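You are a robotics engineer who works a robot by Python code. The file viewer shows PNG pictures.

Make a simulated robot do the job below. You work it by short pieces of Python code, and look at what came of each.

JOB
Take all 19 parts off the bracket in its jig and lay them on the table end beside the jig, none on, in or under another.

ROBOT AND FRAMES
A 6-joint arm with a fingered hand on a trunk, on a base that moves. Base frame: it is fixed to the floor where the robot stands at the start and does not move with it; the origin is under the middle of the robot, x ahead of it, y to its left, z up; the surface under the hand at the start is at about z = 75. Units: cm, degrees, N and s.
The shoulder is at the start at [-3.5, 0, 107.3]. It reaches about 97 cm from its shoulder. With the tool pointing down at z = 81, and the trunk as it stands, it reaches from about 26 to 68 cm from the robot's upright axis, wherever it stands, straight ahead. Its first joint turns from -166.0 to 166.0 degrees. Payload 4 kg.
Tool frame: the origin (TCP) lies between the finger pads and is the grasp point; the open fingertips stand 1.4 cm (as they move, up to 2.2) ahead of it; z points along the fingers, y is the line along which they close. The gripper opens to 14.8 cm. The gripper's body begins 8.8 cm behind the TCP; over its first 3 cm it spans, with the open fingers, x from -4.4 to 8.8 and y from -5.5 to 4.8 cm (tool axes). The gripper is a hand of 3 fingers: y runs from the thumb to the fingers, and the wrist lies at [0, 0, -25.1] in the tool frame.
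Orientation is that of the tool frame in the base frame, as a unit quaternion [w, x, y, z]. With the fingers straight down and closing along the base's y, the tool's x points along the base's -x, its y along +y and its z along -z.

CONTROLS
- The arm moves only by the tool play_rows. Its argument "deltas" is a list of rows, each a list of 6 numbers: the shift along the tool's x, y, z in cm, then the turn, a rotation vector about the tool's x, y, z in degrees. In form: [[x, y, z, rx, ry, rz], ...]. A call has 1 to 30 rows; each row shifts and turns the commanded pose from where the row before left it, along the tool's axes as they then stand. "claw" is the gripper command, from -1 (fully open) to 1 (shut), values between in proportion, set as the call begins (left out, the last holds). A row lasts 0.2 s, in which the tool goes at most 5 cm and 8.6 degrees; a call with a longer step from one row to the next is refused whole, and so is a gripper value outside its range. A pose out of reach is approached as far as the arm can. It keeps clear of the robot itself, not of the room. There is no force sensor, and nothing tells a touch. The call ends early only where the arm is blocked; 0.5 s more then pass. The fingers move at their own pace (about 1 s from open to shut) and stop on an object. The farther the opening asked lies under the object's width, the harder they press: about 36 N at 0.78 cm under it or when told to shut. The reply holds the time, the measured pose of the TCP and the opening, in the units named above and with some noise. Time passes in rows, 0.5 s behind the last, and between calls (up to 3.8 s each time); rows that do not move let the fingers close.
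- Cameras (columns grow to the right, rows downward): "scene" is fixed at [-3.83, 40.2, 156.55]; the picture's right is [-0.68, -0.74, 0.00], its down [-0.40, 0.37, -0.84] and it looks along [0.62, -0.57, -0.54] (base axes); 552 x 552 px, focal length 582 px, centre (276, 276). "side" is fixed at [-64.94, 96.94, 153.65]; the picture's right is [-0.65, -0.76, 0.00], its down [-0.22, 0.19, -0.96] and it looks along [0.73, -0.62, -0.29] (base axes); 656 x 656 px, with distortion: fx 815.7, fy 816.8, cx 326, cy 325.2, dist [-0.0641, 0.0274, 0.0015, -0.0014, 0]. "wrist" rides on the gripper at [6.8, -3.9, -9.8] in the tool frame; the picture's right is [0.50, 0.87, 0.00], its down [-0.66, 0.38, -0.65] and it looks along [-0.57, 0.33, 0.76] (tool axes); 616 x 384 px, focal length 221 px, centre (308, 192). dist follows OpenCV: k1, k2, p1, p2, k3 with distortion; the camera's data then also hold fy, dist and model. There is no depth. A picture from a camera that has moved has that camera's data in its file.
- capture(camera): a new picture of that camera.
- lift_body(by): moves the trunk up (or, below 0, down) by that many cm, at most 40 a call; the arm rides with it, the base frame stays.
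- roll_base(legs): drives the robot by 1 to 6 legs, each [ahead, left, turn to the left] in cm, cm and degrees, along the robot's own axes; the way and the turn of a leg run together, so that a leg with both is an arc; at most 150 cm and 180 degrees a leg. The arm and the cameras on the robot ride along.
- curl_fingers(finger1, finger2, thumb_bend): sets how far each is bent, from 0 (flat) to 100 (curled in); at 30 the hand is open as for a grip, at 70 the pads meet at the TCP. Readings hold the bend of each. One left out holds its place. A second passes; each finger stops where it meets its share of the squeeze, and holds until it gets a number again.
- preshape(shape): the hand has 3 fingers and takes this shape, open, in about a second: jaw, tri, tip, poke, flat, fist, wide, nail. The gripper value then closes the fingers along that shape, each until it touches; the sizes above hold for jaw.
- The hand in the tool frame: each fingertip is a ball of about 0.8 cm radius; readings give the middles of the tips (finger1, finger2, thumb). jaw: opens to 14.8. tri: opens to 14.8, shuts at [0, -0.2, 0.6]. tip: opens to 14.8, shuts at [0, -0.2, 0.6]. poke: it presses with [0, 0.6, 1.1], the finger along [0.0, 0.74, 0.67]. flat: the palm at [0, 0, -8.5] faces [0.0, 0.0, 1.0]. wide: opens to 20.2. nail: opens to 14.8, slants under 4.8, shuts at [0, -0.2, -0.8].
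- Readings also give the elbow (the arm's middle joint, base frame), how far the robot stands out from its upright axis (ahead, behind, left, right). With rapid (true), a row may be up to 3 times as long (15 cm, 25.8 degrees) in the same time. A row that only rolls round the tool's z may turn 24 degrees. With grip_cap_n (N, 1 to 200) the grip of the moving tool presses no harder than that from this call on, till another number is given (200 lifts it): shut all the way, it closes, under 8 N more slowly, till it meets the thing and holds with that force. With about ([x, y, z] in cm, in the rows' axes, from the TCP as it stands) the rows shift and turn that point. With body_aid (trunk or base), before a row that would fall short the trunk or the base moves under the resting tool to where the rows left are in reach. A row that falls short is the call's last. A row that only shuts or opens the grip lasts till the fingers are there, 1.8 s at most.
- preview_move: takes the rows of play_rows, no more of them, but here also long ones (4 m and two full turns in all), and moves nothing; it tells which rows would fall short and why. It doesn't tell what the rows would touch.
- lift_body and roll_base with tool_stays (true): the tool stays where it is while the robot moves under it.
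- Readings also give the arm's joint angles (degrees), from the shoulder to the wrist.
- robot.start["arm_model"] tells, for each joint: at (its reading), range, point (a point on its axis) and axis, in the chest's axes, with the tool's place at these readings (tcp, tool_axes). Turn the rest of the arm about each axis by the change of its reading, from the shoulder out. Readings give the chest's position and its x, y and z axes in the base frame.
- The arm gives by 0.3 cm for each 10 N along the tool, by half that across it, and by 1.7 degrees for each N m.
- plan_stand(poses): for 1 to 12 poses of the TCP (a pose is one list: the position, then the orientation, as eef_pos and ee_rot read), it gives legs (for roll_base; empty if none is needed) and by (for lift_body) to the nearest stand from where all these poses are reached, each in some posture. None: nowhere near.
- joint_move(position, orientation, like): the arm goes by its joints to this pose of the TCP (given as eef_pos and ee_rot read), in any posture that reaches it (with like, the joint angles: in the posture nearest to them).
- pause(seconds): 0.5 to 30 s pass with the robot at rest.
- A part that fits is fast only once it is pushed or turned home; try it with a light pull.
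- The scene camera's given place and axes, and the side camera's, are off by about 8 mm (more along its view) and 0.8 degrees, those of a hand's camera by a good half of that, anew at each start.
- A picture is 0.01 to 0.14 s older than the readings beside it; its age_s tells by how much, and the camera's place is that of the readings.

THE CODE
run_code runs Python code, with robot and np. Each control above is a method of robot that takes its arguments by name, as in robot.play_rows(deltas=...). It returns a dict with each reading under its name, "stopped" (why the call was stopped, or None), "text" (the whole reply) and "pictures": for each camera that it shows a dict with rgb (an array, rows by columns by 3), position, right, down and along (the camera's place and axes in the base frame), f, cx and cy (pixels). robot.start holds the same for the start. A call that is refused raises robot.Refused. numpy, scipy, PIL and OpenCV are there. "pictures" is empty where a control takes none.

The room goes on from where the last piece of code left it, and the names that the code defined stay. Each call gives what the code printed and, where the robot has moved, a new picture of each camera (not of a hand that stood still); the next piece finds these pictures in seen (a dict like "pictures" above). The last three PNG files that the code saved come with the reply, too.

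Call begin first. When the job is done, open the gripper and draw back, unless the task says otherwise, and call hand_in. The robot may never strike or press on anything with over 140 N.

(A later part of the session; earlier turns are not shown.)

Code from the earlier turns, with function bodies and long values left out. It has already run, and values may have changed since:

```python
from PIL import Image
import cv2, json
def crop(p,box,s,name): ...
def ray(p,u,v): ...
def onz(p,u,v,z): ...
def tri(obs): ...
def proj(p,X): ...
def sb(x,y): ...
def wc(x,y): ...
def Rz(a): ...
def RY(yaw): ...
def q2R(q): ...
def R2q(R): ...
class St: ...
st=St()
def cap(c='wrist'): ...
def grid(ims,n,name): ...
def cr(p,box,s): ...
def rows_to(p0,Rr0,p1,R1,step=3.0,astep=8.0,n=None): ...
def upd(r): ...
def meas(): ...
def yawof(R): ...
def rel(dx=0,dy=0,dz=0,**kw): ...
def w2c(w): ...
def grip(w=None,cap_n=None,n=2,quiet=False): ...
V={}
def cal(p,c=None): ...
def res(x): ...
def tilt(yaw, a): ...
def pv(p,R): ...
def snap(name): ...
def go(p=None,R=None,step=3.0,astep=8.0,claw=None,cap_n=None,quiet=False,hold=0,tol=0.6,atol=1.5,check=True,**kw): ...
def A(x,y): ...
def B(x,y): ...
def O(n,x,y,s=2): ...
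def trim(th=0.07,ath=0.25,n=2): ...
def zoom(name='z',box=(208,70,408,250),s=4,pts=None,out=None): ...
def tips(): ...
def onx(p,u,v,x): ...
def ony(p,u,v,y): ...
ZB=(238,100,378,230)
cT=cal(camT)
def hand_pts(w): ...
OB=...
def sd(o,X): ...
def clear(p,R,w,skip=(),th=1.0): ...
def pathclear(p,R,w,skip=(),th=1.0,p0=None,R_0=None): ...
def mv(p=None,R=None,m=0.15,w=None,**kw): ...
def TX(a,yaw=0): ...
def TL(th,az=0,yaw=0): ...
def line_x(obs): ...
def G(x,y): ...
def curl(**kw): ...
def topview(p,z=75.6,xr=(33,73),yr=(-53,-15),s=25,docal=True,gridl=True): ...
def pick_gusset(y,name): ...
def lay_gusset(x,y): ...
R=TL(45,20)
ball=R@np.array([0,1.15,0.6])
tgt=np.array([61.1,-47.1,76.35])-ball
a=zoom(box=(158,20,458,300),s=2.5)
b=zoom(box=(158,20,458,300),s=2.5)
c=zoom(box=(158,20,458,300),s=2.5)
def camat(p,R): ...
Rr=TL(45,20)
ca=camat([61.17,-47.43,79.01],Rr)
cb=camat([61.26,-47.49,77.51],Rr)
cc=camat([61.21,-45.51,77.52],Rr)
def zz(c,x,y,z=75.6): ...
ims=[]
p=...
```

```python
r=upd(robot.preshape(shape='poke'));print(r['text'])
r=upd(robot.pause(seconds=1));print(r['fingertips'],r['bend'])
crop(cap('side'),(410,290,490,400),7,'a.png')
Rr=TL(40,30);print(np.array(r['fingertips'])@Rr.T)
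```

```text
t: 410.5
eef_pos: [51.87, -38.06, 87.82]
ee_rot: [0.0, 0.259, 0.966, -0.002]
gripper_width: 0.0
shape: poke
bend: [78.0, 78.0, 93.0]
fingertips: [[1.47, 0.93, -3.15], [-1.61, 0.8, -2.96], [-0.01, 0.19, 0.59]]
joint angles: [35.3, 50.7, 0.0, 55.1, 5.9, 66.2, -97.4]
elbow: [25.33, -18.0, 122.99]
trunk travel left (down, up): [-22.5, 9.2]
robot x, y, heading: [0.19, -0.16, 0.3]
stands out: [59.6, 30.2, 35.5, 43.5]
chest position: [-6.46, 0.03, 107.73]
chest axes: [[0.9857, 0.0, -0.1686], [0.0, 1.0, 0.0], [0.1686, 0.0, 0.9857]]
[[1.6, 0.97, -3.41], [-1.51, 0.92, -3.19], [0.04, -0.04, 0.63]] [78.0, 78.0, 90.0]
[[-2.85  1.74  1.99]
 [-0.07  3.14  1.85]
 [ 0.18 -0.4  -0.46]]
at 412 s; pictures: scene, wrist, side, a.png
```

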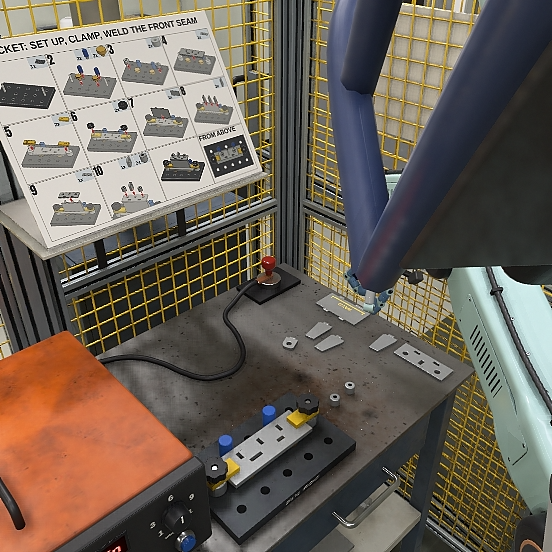

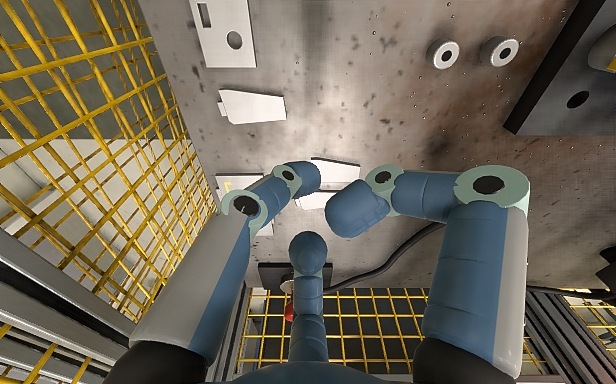

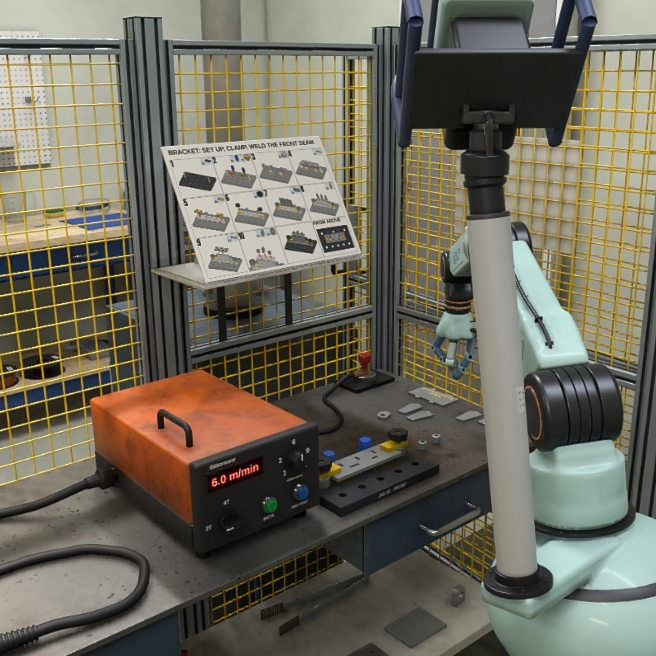

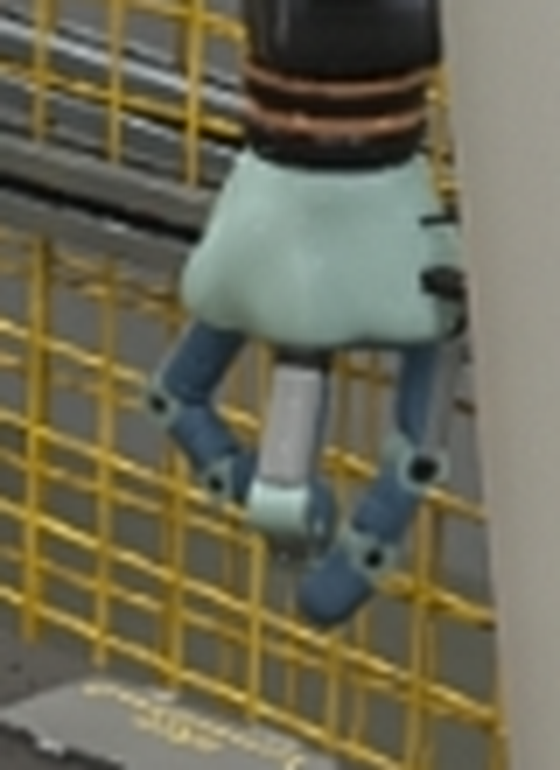

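```python
for p_,R_ in [([73.3,-46.5,76.4],TL(40,45)),([73.3,-46.5,76.4],TL(45,55)),([73.3,-46.5,76.4],TL(50,45)),([66.3,-50.3,76.4],TL(42,35))]:
    print(robot.preview_move(deltas=rows_to(st.p,st.R,np.array(p_),R_,n=16))['text'])
    print(robot.plan_stand(poses=[list(p_)+R2q(R_)])['text']);print()
```

```text
would fall short: row 12, 13, 14, 15, 16 (row 12: the arm is stretched; short by 0.4 cm and 1.0 degrees; no clear posture reaches the last pose from here; it does with the base 10.0 cm ahead and 0.0 to the left; with body_aid the robot looks for a place from which the rows are in reach)
fingertips at the last pose, as now bent (base frame): [[70.0, -45.6, 78.3], [72.4, -43.5, 78.2], [73.5, -46.8, 75.9]]
legs: [[15.0, -15.0, 0.0]]
by: 0.0

would fall short: row 16 (row 16: the arm is stretched; short by 1.4 cm and 5.0 degrees; the last pose is in reach with the trunk moved by -10.0 cm; with body_aid the robot looks for a place from which the rows are in reach)
fingertips at the last pose, as now bent (base frame): [[69.8, -46.1, 78.0], [71.7, -43.6, 78.0], [73.6, -46.8, 76.0]]
legs: [[15.0, -7.5, 0.0]]
by: 0.0

would fall short: row 16 (row 16: the arm is stretched; short by 0.4 cm and 1.0 degrees; the last pose is in reach with the trunk moved by -5.0 cm; with body_aid the robot looks for a place from which the rows are in reach)
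fingertips at the last pose, as now bent (base frame): [[69.8, -45.4, 77.7], [72.2, -43.2, 77.7], [73.5, -46.8, 76.0]]
legs: [[15.0, -7.5, 0.0]]
by: 0.0

every row is in reach
fingertips at the last pose, as now bent (base frame): [[63.2, -48.9, 78.1], [65.9, -47.1, 78.1], [66.4, -50.7, 75.9]]
legs: [[15.0, -7.5, 0.0]]
by: 0.0
at 412 s; pictures: scene, wrist, side
```

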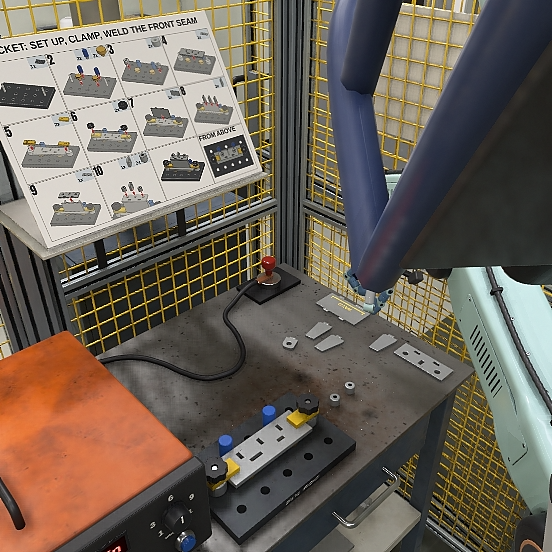

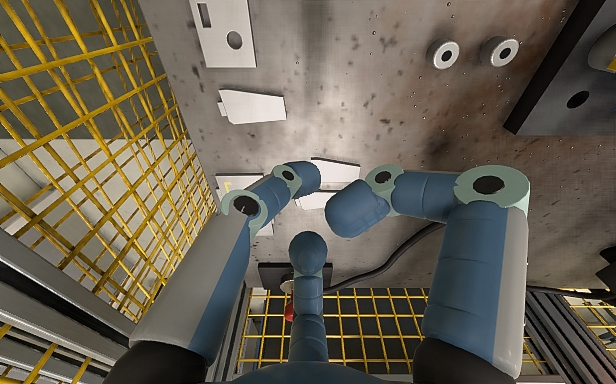

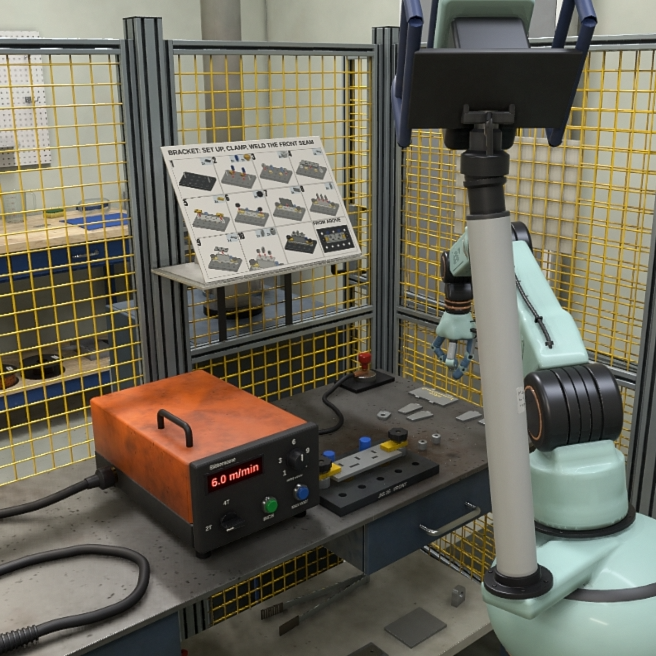

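```python
dip=onx(cT,234,177,0.9);pip=onx(cT,128,184,0.9);print(dip,pip)
for th in (42,45,48):
    R_=TL(th,30);f=lambda q,r:(R_@np.array([0.866*-q[1],0.5*-q[1],q[2]]))[2]-r
    print(th,f(dip,1.0),f(pip,1.1),(R_@[0,0,0.62])[2]-0.8,(R_@[7.6,-4.4,-10.8]))
R=TL(45,31)
print(robot.preview_move(deltas=rows_to(st.p,st.R,np.array([66.2,-50.2,76.4]),R,n=16))['text'])
WP=[1.9,1.9,0.5]
mv([53,-37,87],0,w=WP);mv([57,-42,85],R,w=WP);mv([66.2,-49.5,80],w=WP,step=2,hold=1)
p=snap('m');print(st.r['fingertips'])
Image.fromarray(topview(p,xr=(52,76),yr=(-54,-36),s=35)).save('a.png')
```

```text
[ 0.9  -4.03 -2.76] [ 0.9  -6.69 -4.86]
42 -0.2957609386017356 0.27548086302423447 -1.2607497917959845 [-8.56 -0.37 10.97]
45 -0.4717814809593728 -0.026717847689320173 -1.2384062043356594 [-8.84  0.12 10.75]
48 -0.6492498335616808 -0.33185835017943 -1.214860975942492 [-9.12  0.6  10.5 ]
every row is in reach
fingertips at the last pose, as now bent (base frame): [[63.2, -48.5, 78.0], [66.0, -46.9, 78.0], [66.3, -50.6, 75.9]]
at [ 52.67 -37.11  86.86] err [-0.33 -0.11 -0.14] rot [ 0.   -0.11  0.46] w 0.0 j [6.0, 65.9, -126.7]
at [ 56.86 -41.99  84.9 ] err [-0.14  0.01 -0.1 ] rot [ 0.3  -0.26  0.02] w 0.0 j [-85.9, 18.0, -67.5]
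at [ 66.1  -49.53  80.  ] err [-0.1  -0.03  0.  ] rot [ 0.27 -0.16 -0.02] w 0.0 j [-39.8, 26.8, -117.6]
[[1.6, 0.97, -3.41], [-1.51, 0.92, -3.19], [0.04, -0.04, 0.63]]
at 417 s; pictures: scene, wrist, side, a.png
```

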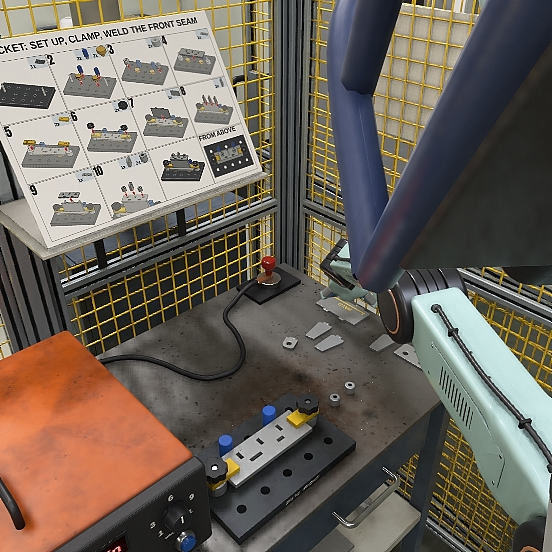

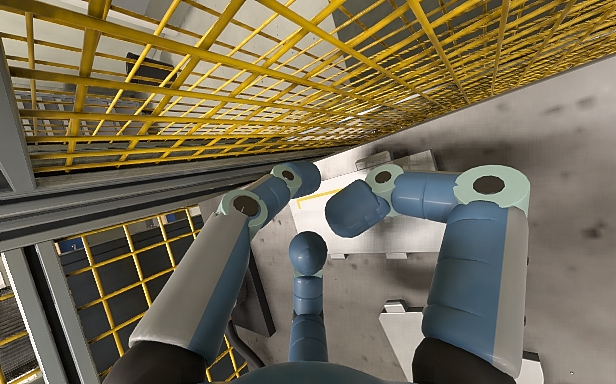

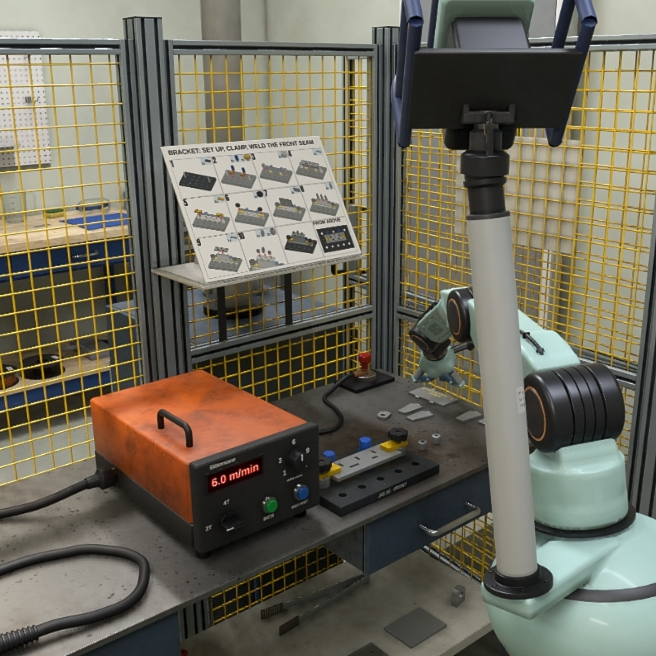

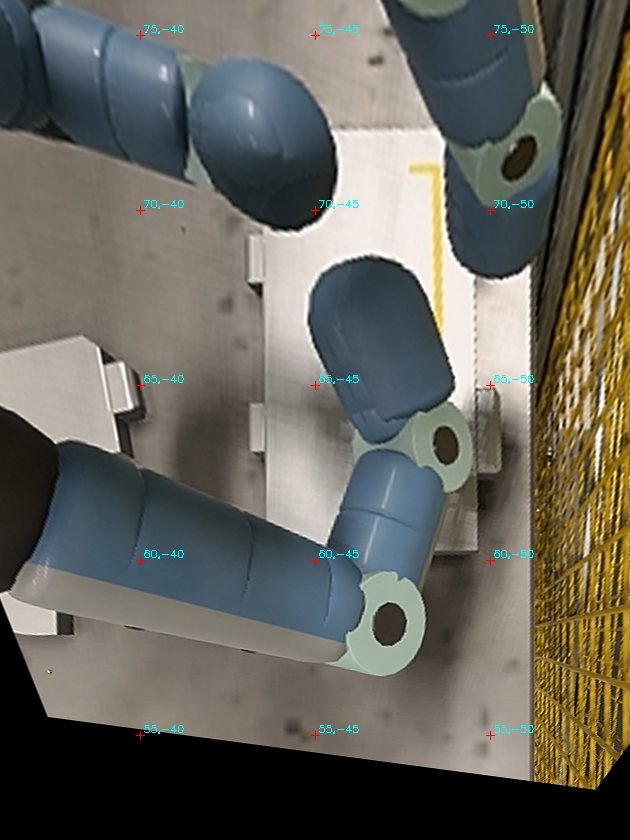

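```python
go([66.07,-50.35,78],step=1);trim()
go([66.07,-50.35,76.33],step=0.4);a=zoom(box=(200,90,480,320),s=3);print(st.r['fingertips'])
go([66.07,-48.1,76.33],step=0.25);b=zoom(box=(200,90,480,320),s=3);print(st.r['fingertips'])
go([66.07,-48.5,76.5],step=0.3);go([66.07,-48.5,81],step=1)
grid([a,b],2,'b.png')
p=snap('m')
Image.fromarray(topview(p,xr=(52,76),yr=(-54,-36),s=35)).save('a.png')
for R_ in [TL(45,45),TL(47,50),TL(48,45)]:
    print(robot.preview_move(deltas=rows_to(st.p,st.R,np.array([72.9,-44.3,76.4]),R_,n=10))['text'])
```

```text
at [ 65.97 -50.43  78.  ] err [-0.1  -0.08  0.  ] rot [ 0.2  -0.29  0.01] w 0.0 j [-38.5, 26.9, -119.3]
trim [ 0.13 -0.06  0.  ] [-0.07  0.12 -0.04]
at [ 66.12 -50.19  76.22] err [ 0.05  0.16 -0.11] rot [-0.07  0.12 -0.04] w 0.0 j [-38.9, 27.9, -119.2]
[[1.6, 0.97, -3.41], [-1.51, 0.92, -3.19], [0.04, -0.04, 0.63]]
at [ 66.12 -48.18  76.18] err [ 0.05 -0.08 -0.15] rot [-0.04  0.02  0.  ] w 0.0 j [-46.2, 25.7, -110.4]
[[1.6, 0.97, -3.41], [-1.51, 0.92, -3.19], [0.04, -0.04, 0.63]]
at [ 66.22 -48.48  76.38] err [ 0.15  0.02 -0.12] rot [-0.04  0.02  0.  ] w 0.0 j [-44.7, 26.1, -112.2]
at [ 66.15 -48.45  80.94] err [ 0.08  0.05 -0.06] rot [-0.06  0.08 -0.14] w 0.0 j [-42.8, 26.7, -114.5]
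every row is in reach
fingertips at the last pose, as now bent (base frame): [[69.7, -43.2, 78.0], [72.0, -41.1, 78.0], [73.3, -44.5, 76.0]]
every row is in reach
fingertips at the last pose, as now bent (base frame): [[69.6, -43.5, 77.9], [71.7, -41.1, 77.9], [73.3, -44.5, 76.0]]
every row is in reach
fingertips at the last pose, as now bent (base frame): [[69.6, -43.2, 77.8], [72.0, -41.0, 77.9], [73.3, -44.6, 76.0]]
at 424 s; pictures: scene, wrist, side, b.png, a.png
```

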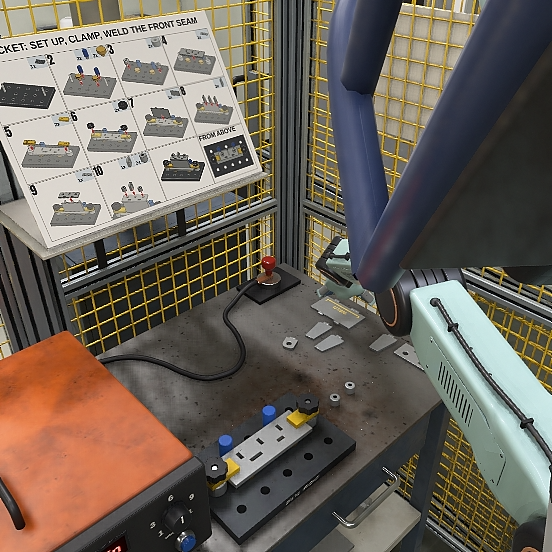

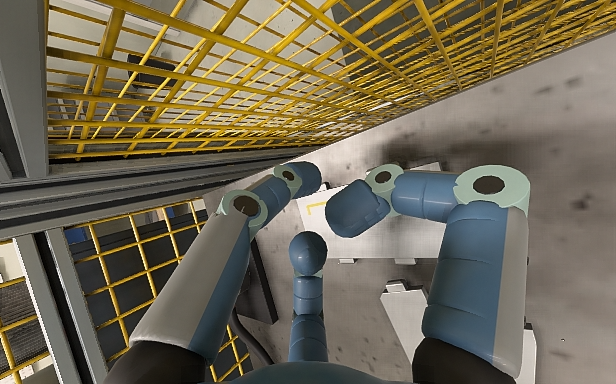

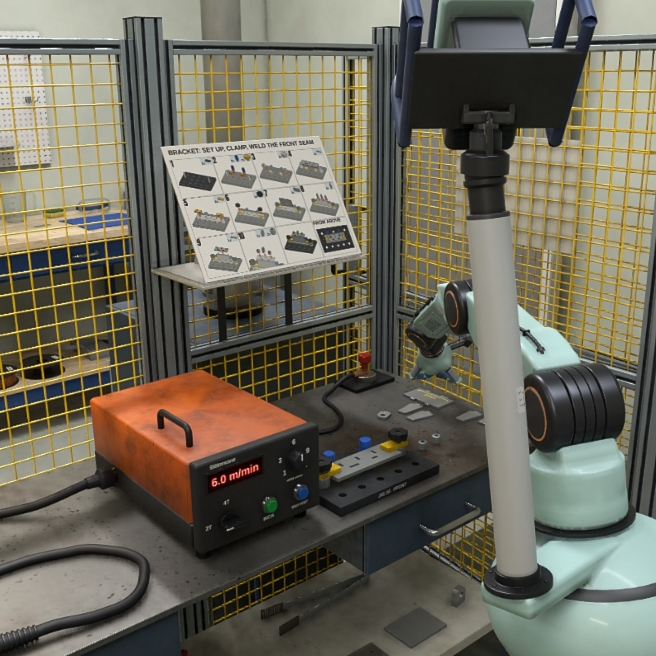

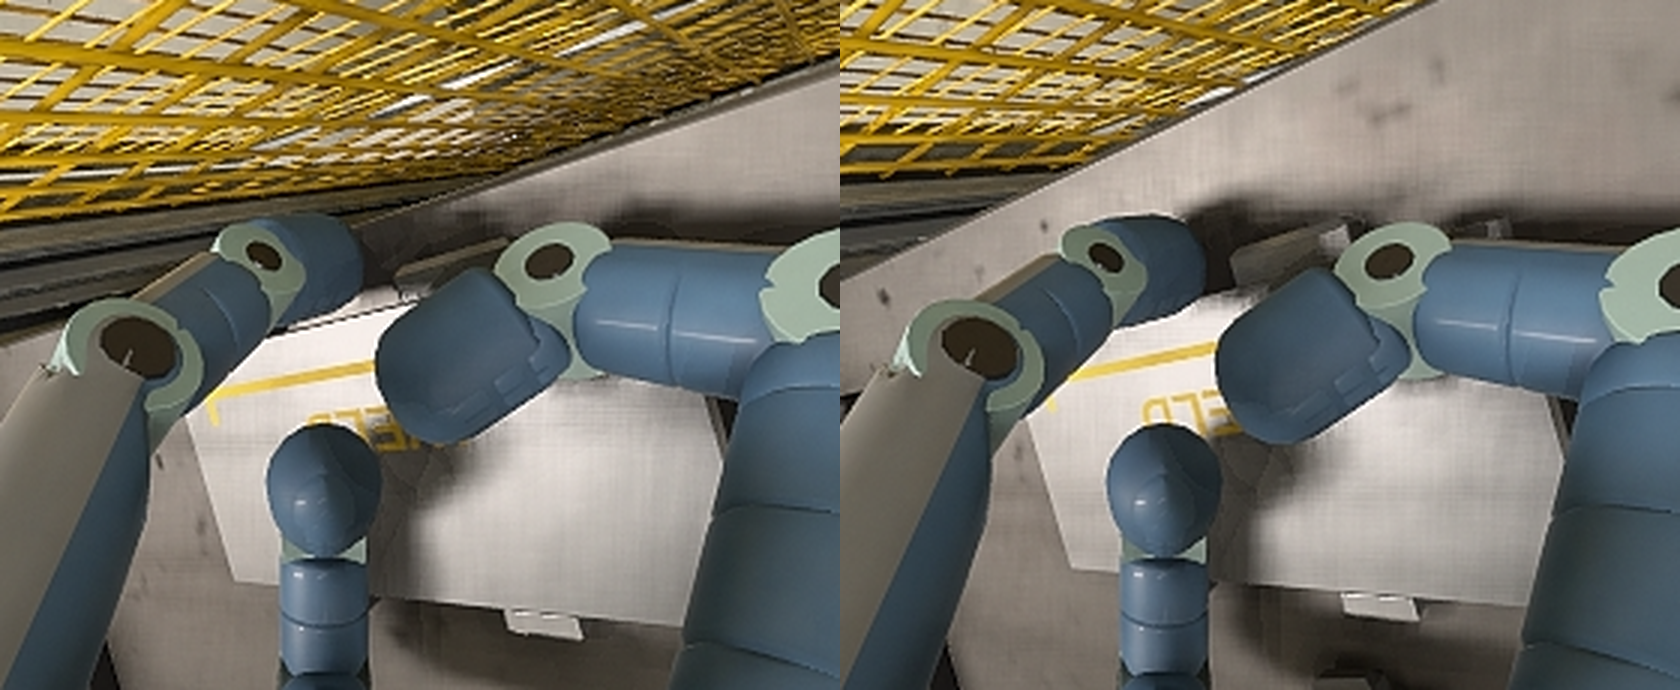

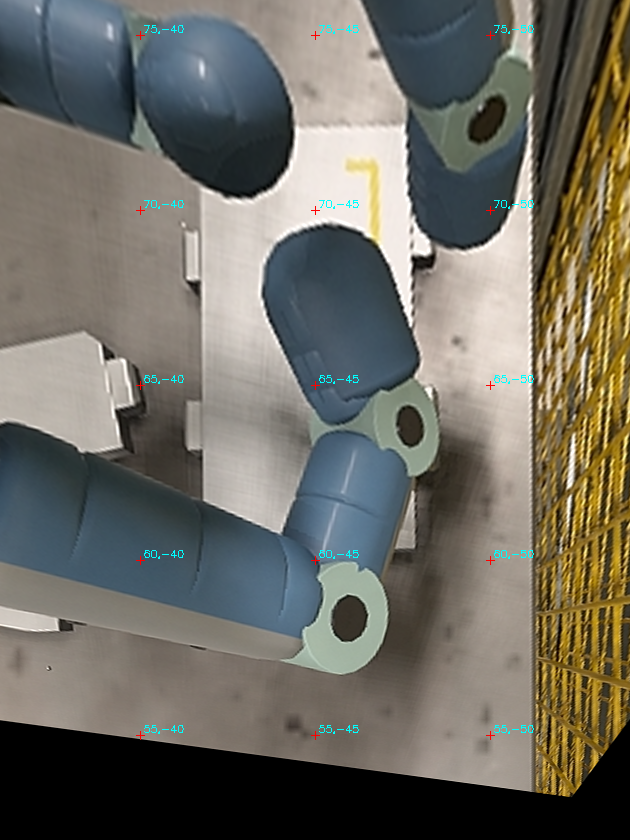

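```python
R=TL(47,45)
go([71,-44.45,80],R,step=1.5,astep=4);go([73.05,-44.45,78],step=0.8);trim()
p=snap('m');ims=[topview(p,xr=(52,76),yr=(-52,-36),s=25)]
go([73.05,-44.45,76.36],step=0.4)
for x in (71.3,69.8):
    go([x,-44.45,76.36],step=0.25);p=snap('m');ims.append(topview(p,xr=(52,76),yr=(-52,-36),s=25))
grid(ims,3,'a.png')
```

```text
at [ 71.12 -44.36  79.95] err [ 0.12  0.09 -0.05] rot [-0.05  0.08  0.37] w 0.0 j [-35.1, 18.0, -130.4]
at [ 73.08 -44.33  77.92] err [ 0.03  0.12 -0.08] rot [0.18 0.18 0.37] w 0.0 j [-26.0, 25.3, -139.8]
trim [-0.05  0.   -0.12] [-0.12 -0.19 -0.19]
at [ 73.05 -44.5   76.38] err [ 0.   -0.05  0.02] rot [-0.13 -0.15 -0.09] w 0.0 j [-26.4, 26.4, -139.3]
at [ 71.33 -44.49  76.45] err [ 0.03 -0.04  0.09] rot [-0.31 -0.27 -0.22] w 0.0 j [-37.8, 18.0, -127.2]
at [ 69.89 -44.51  76.56] err [ 0.09 -0.06  0.2 ] rot [-0.31 -0.27 -0.22] w 0.0 j [-47.3, 14.3, -117.5]
at 433 s; pictures: scene, wrist, side, a.png
```

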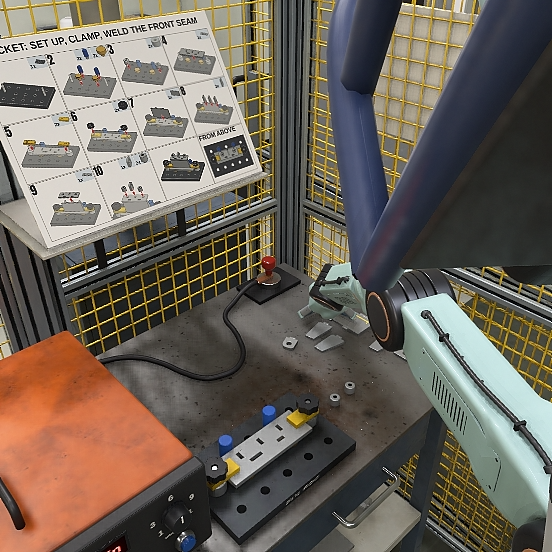

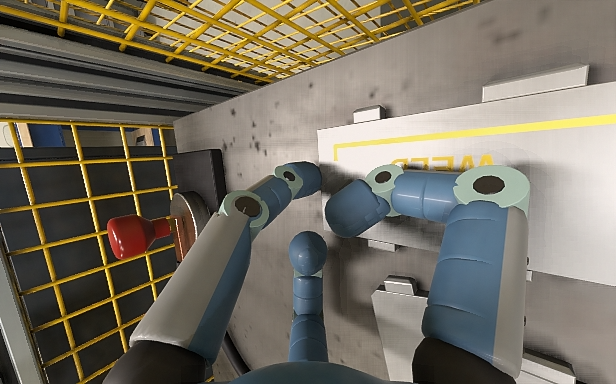

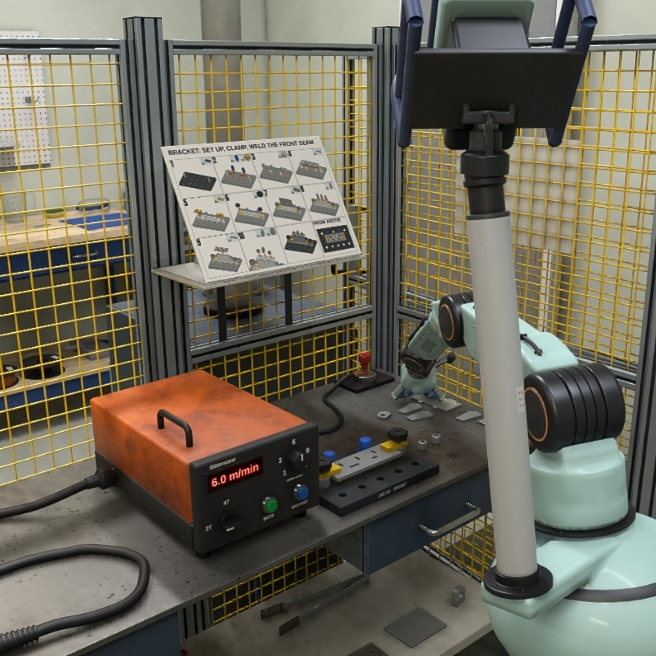

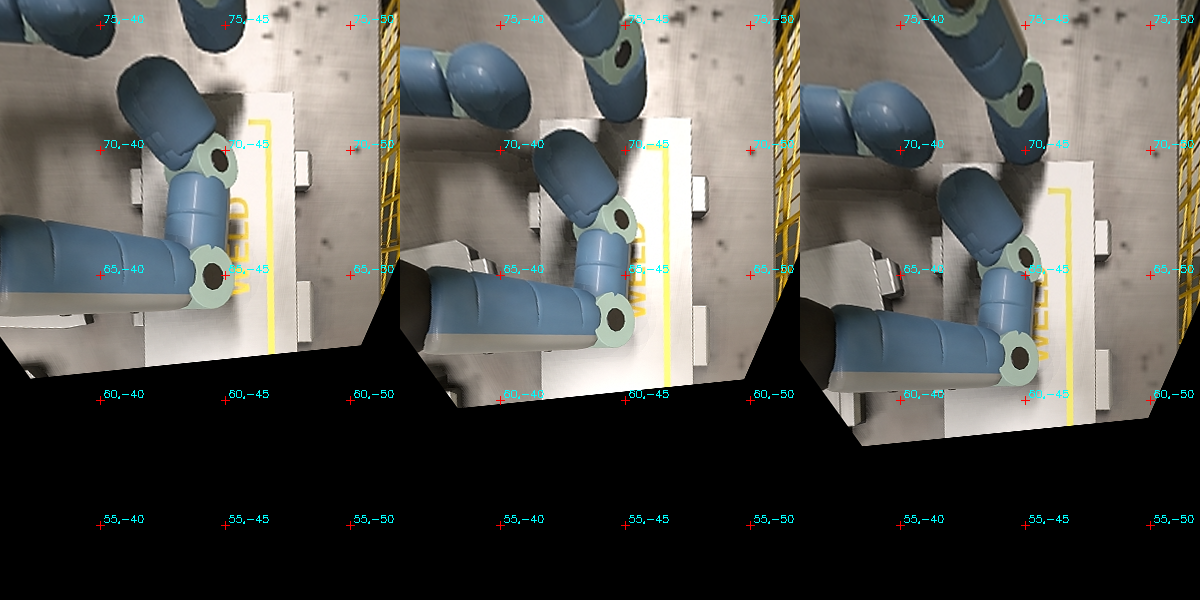

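```python
go([68.05,-44.4,76.25],TL(47,38),step=0.25,astep=1.5)
go(st.p+[0.3,0,0.2],step=0.3);go(st.p+[0,0,4],step=1)
go([60,-42,85],TL(45,15),astep=5,step=2);go([53,-37,88],0,astep=6)
upd(robot.preshape(shape='jaw'));grip(12,n=5);mv([52,-37,89],-30,hold=2)
p=snap('m');Image.fromarray(topview(p,xr=(40,72),yr=(-54,-18),s=30)).save('b.png')
OB['webP']=('b',[55.5,-48.5,75],[67.9,-41.1,75.65])
```

```text
at [ 68.19 -44.44  76.33] err [ 0.14 -0.04  0.08] rot [-0.28  0.02  0.02] w 0.0 j [-58.9, 18.9, -100.9]
at [ 68.38 -44.58  76.58] err [ 0.03 -0.18  0.13] rot [-0.12  0.02 -0.1 ] w 0.0 j [-57.1, 19.4, -102.6]
at [ 68.41 -44.45  80.54] err [ 0.06 -0.05  0.09] rot [-0.12  0.02 -0.1 ] w 0.0 j [-53.4, 20.0, -106.7]
at [ 60.   -42.04  85.11] err [ 0.   -0.04  0.11] rot [-0.46 -0.05  0.05] w 0.0 j [-60.2, 36.6, -80.7]
at [ 53.   -37.05  88.11] err [ 0.   -0.05  0.11] rot [-0.23  0.   -0.11] w 0.0 j [5.7, 67.2, -125.7]
grip 11.94 [[5.89, 3.34, 0.6], [-5.96, 3.41, 0.61], [-0.03, -6.8, 0.64]] [53.0, -37.07, 88.1]
at [ 51.95 -37.03  89.02] err [-0.05 -0.03  0.02] rot [-0.36 -0.02 -0.02] w 11.94 j [5.7, 66.2, -96.4]
at 445 s; pictures: scene, wrist, side, b.png
```

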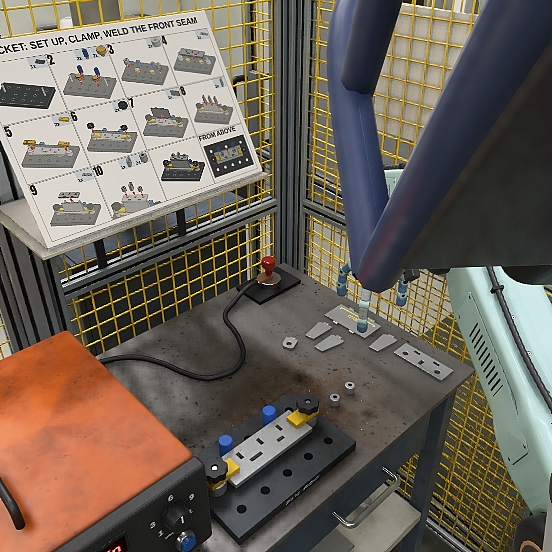

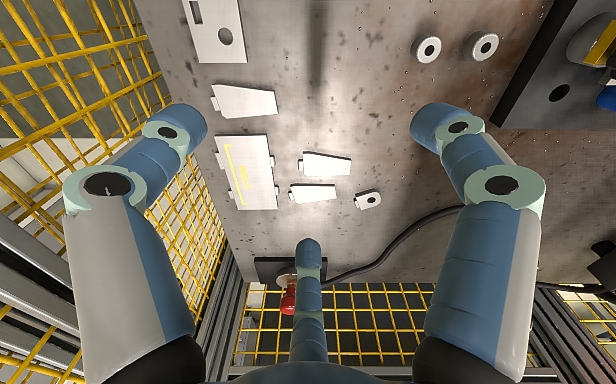

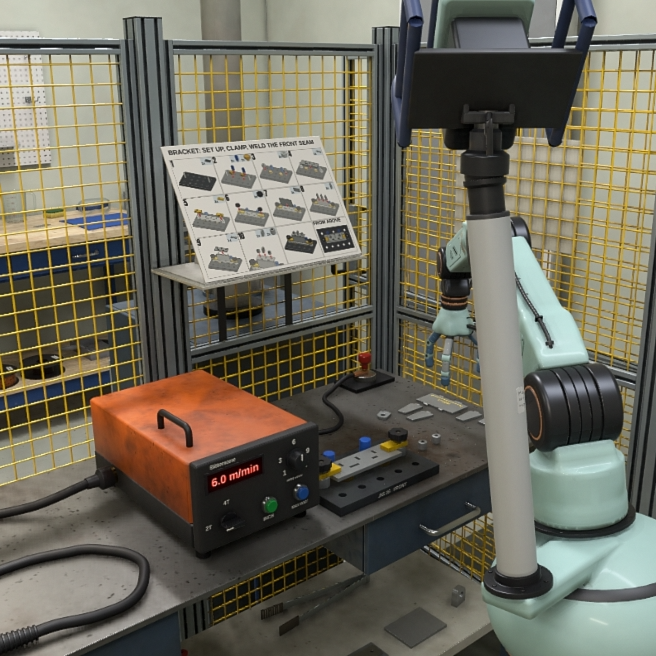

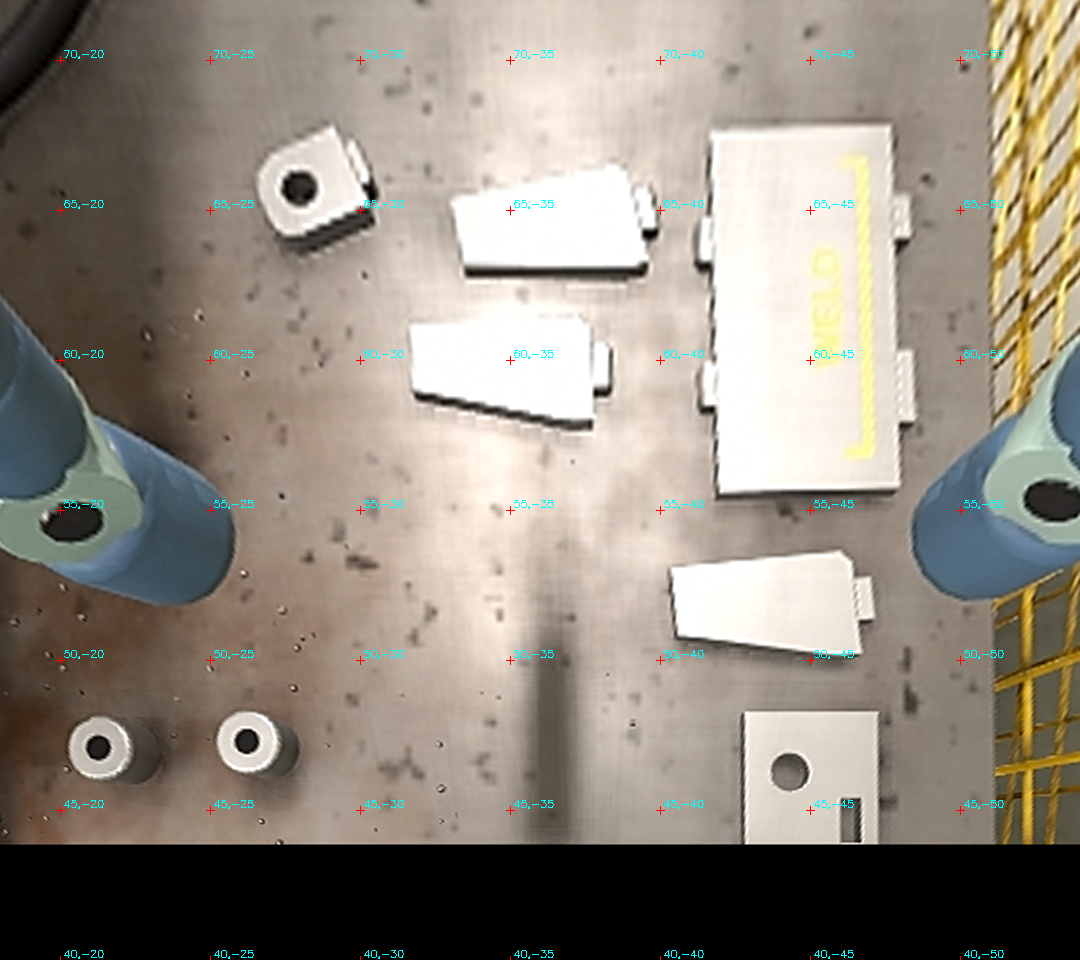

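```python
grip(6.2,n=4)
mv([46.25,-14.18,90],-60);mv([46.25,-14.18,85.5]);trim()
p=snap('k1');Image.fromarray(topview(p,z=82.2,xr=(42,51),yr=(-19,-9),s=70)).save('b.png')
crop(p,(208,70,408,250),5,'a.png')
def B(x,y):return (cal(V['t4']),190+x/5,90+y/5)
print('strap front',onx(*B(118,283),44.95),onx(*B(121,248),44.95),onx(*B(366,250),44.95),onx(*B(368,281),44.95))
print('knob front',onx(*B(165,290),44.1),onx(*B(160,340),44.1))
print('base front',onx(*B(255,168),43.31),onx(*B(255,192),43.31))
```

```text
grip 6.2 [[3.31, 1.91, 0.6], [-3.3, 1.87, 0.63], [0.05, -3.92, 0.66]] [51.95, -37.04, 89.03]
at [ 46.22 -14.18  90.07] err [-0.03  0.    0.07] rot [-0.47 -0.13  0.25] w 6.21 j [3.2, 46.1, -48.5]
at [ 46.41 -14.32  85.55] err [ 0.16 -0.14  0.05] rot [-0.2   0.11  0.41] w 6.21 j [3.7, 40.9, -49.1]
trim [-0.07  0.02 -0.04] [-0.16 -0.04 -0.16]
strap front [ 44.95 -15.74  80.17] [ 44.95 -15.86  79.17] [ 44.95 -10.25  79.21] [ 44.95 -10.13  80.09]
knob front [ 44.1  -14.24  81.01] [ 44.1  -14.12  82.31]
base front [ 43.31 -12.47  78.31] [ 43.31 -12.38  78.99]
at 451 s; pictures: scene, wrist, side, b.png, a.png
```

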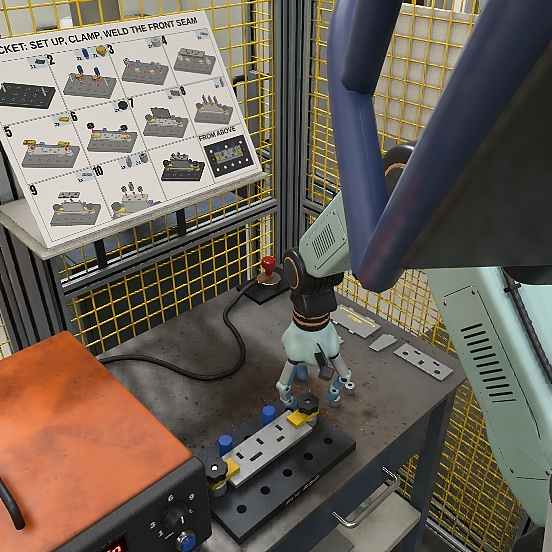

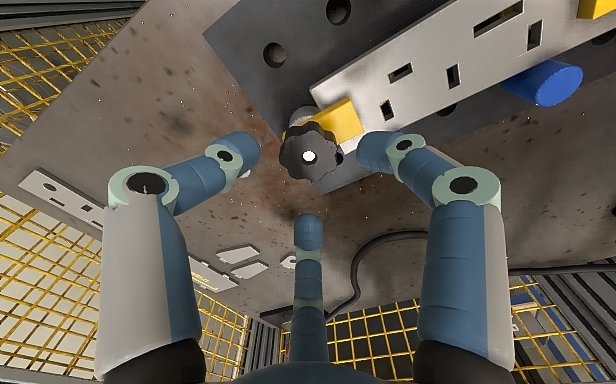

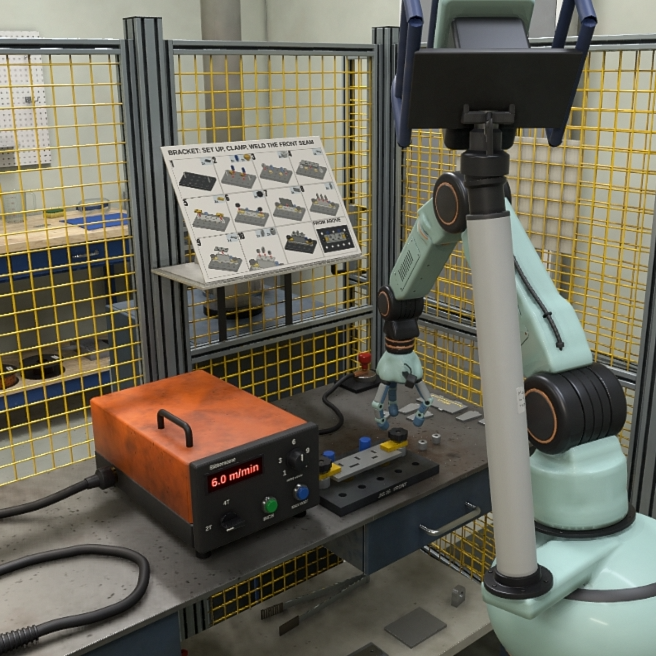

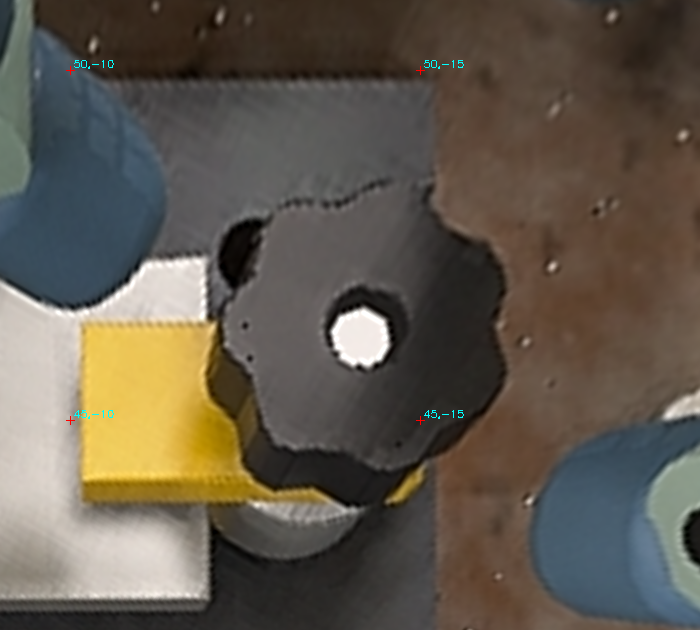

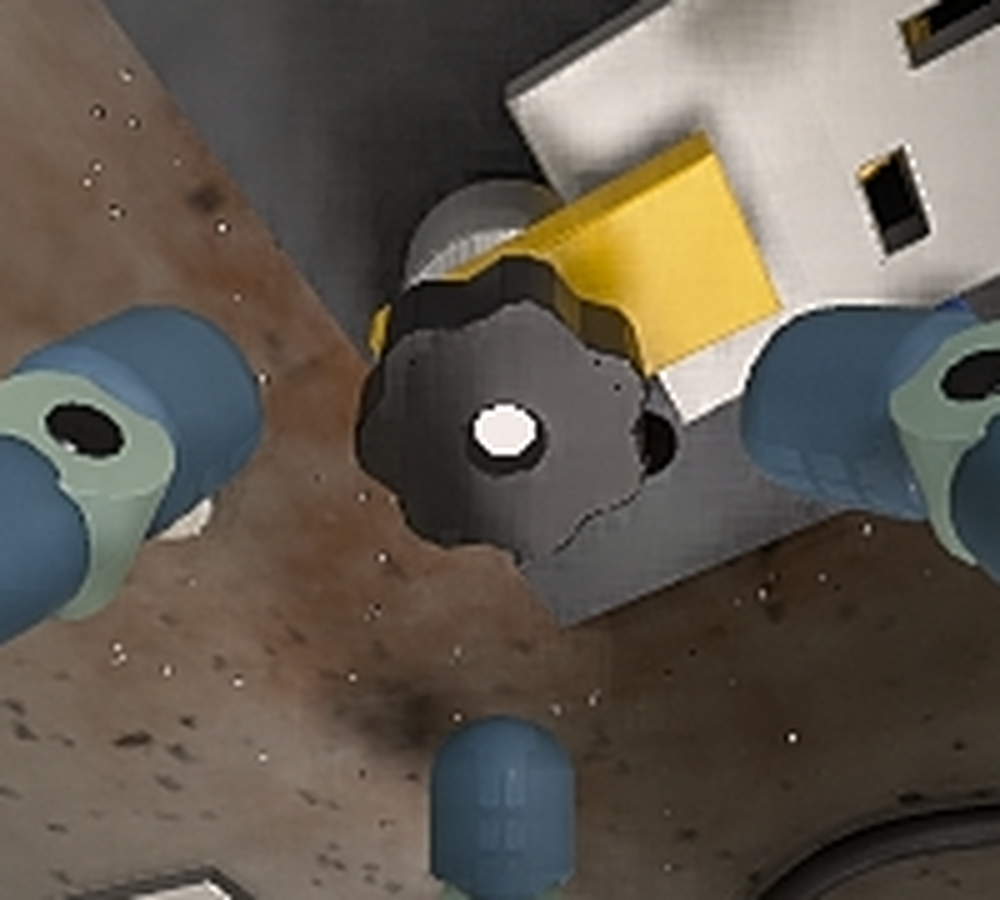

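```python
mv([46.25,-14.18,82.2],step=0.8);trim()
grip(None,cap_n=8,n=6);a=zoom(box=ZB)
rel(dz=0.25,step=0.12,hold=1);b=zoom(box=ZB);print(st.r['fingertips'])
rel(dz=0.25,step=0.12,hold=1);c=zoom(box=ZB);print(st.r['fingertips'])
grid([a,b,c],3,'a.png')
```

```text
near {'knobR': (0.72, 'f2'), 'strapR': (0.68, 'f1')}
at [ 46.24 -14.1   82.12] err [-0.01  0.08 -0.08] rot [ 0.04 -0.16 -0.26] w 6.21 j [4.8, 36.7, -49.6]
trim [ 0.03  0.02 -0.19] [0.13 0.45 0.25]
grip 3.61 [[2.14, 1.28, 0.48], [-2.17, 1.25, 0.67], [-0.05, -2.5, 0.59]] [46.24, -14.2, 81.99]
at [ 46.25 -14.17  82.25] err [ 0.    0.01 -0.2 ] rot [0.13 0.45 0.25] w 3.52 j [4.3, 37.9, -49.6]
[[2.09, 1.35, 0.62], [-2.17, 1.25, 0.67], [-0.05, -2.5, 0.59]]
at [ 46.32 -14.19  82.32] err [ 0.07 -0.01 -0.38] rot [0.29 0.5  0.25] w 3.46 j [4.4, 38.0, -49.6]
[[2.09, 1.35, 0.62], [-2.17, 1.25, 0.67], [-0.05, -2.5, 0.59]]
at 458 s; pictures: scene, wrist, side, a.png
```

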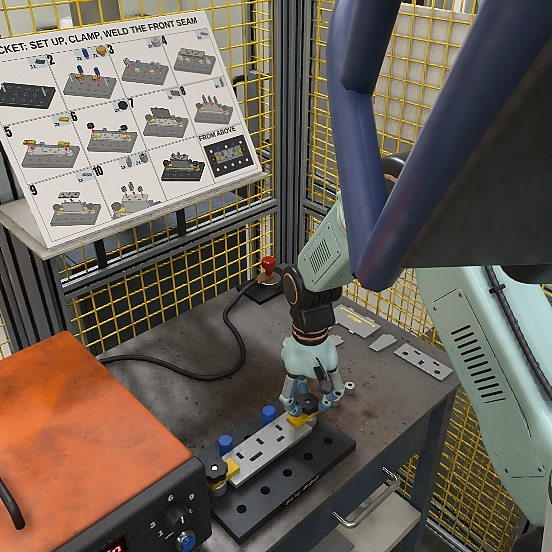

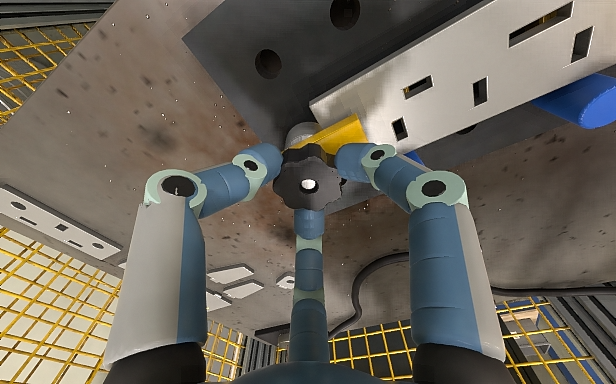

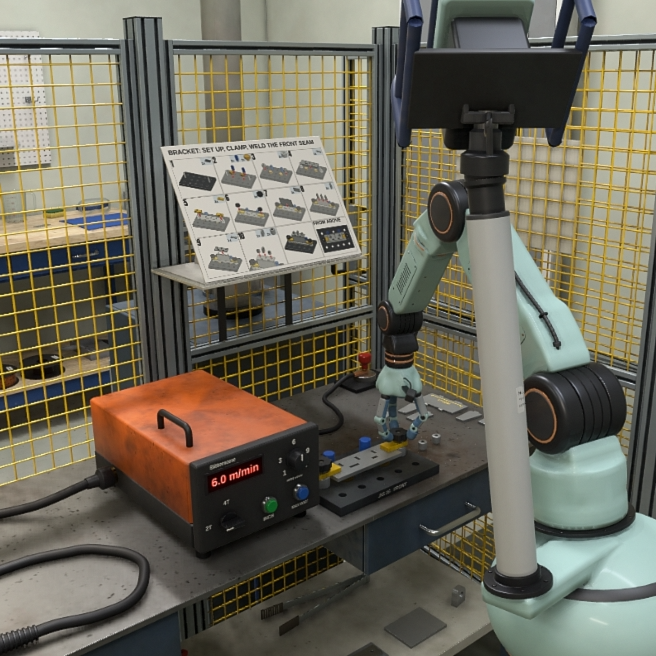

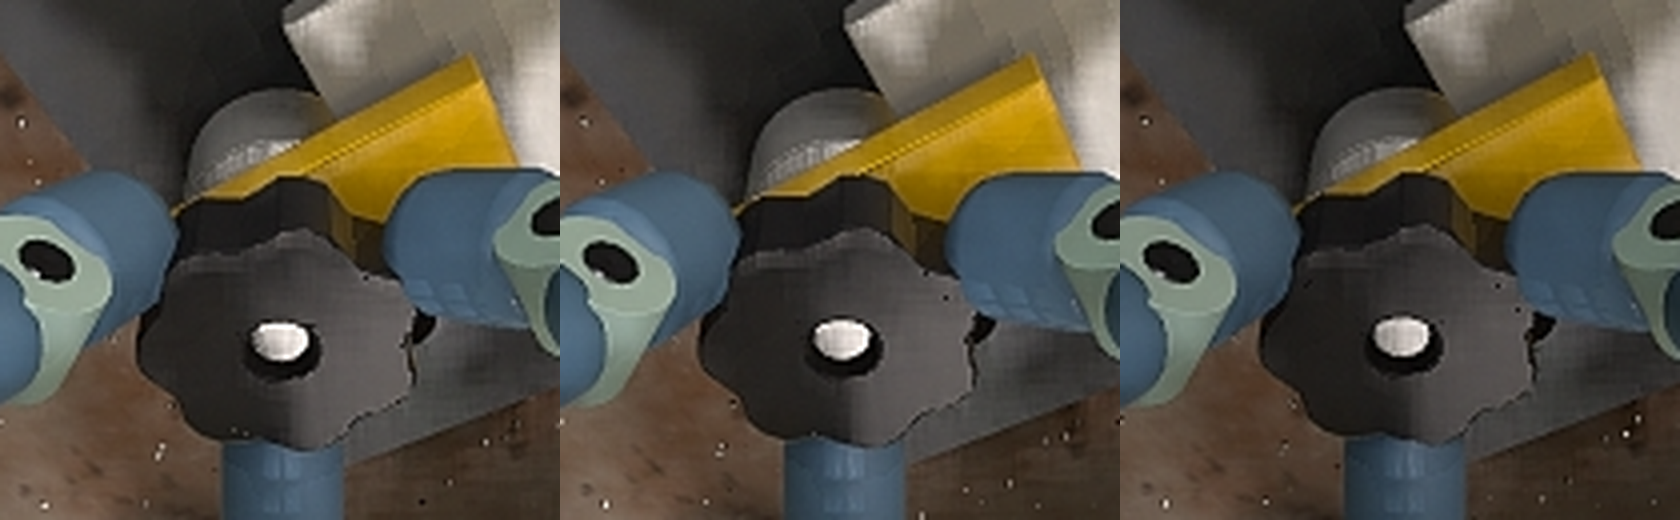

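```python
rel(dz=-0.4,step=0.2)
grip(None,cap_n=15,n=3)
def kview(z=82.2,c=(46.25,-14.18),s=60):
    p=snap('k');im=topview(p,z=z,xr=(c[0]-3.5,c[0]+3.5),yr=(c[1]-3.5,c[1]+3.5),s=s,gridl=False);cv2.drawMarker(im,(int(3.5*s),int(3.5*s)),(255,0,0),0,10,1);return im
ims=[kview()]
for y in (-45,-30,0,30,55):
    go(None,y,astep=6,atol=4);ims.append(kview());print(st.r['fingertips'])
grid(ims,3,'a.png')
```

```text
at [ 46.32 -14.13  82.16] err [ 0.07  0.05 -0.14] rot [0.23 0.4  0.25] w 3.48 j [4.4, 37.8, -49.7]
grip 3.46 [[2.08, 1.34, 0.52], [-2.1, 1.38, 0.62], [0.0, -2.4, 0.57]] [46.31, -14.12, 82.14]
at [ 46.27 -14.12  82.11] err [ 0.02  0.06 -0.19] rot [0.18 0.42 0.18] w 3.51 j [4.2, 37.8, -64.2]
[[2.01, 1.41, 0.48], [-2.22, 1.23, 0.46], [0.06, -2.39, 0.47]]
at [ 46.32 -14.17  82.12] err [ 0.07  0.01 -0.18] rot [0.12 0.44 0.34] w 3.54 j [4.5, 37.7, -79.7]
[[2.14, 1.3, 0.5], [-2.09, 1.29, 0.46], [0.06, -2.39, 0.47]]
at [ 46.32 -14.21  82.2 ] err [ 0.07 -0.03 -0.1 ] rot [0.   0.34 0.23] w 3.53 j [4.4, 37.8, -109.6]
[[2.14, 1.3, 0.5], [-2.09, 1.29, 0.46], [-0.05, -2.44, 0.62]]
at [ 46.34 -14.24  82.18] err [ 0.09 -0.06 -0.12] rot [0.05 0.25 0.38] w 3.52 j [4.2, 37.7, -139.5]
[[2.11, 1.37, 0.58], [-2.21, 1.33, 0.58], [-0.01, -2.44, 0.57]]
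at [ 46.32 -14.2   82.2 ] err [ 0.07 -0.02 -0.1 ] rot [-0.15  0.05  0.28] w 3.51 j [4.2, 37.2, -164.5]
[[2.05, 1.23, 0.49], [-2.12, 1.32, 0.59], [-0.01, -2.44, 0.57]]
at 466 s; pictures: scene, wrist, side, a.png
```

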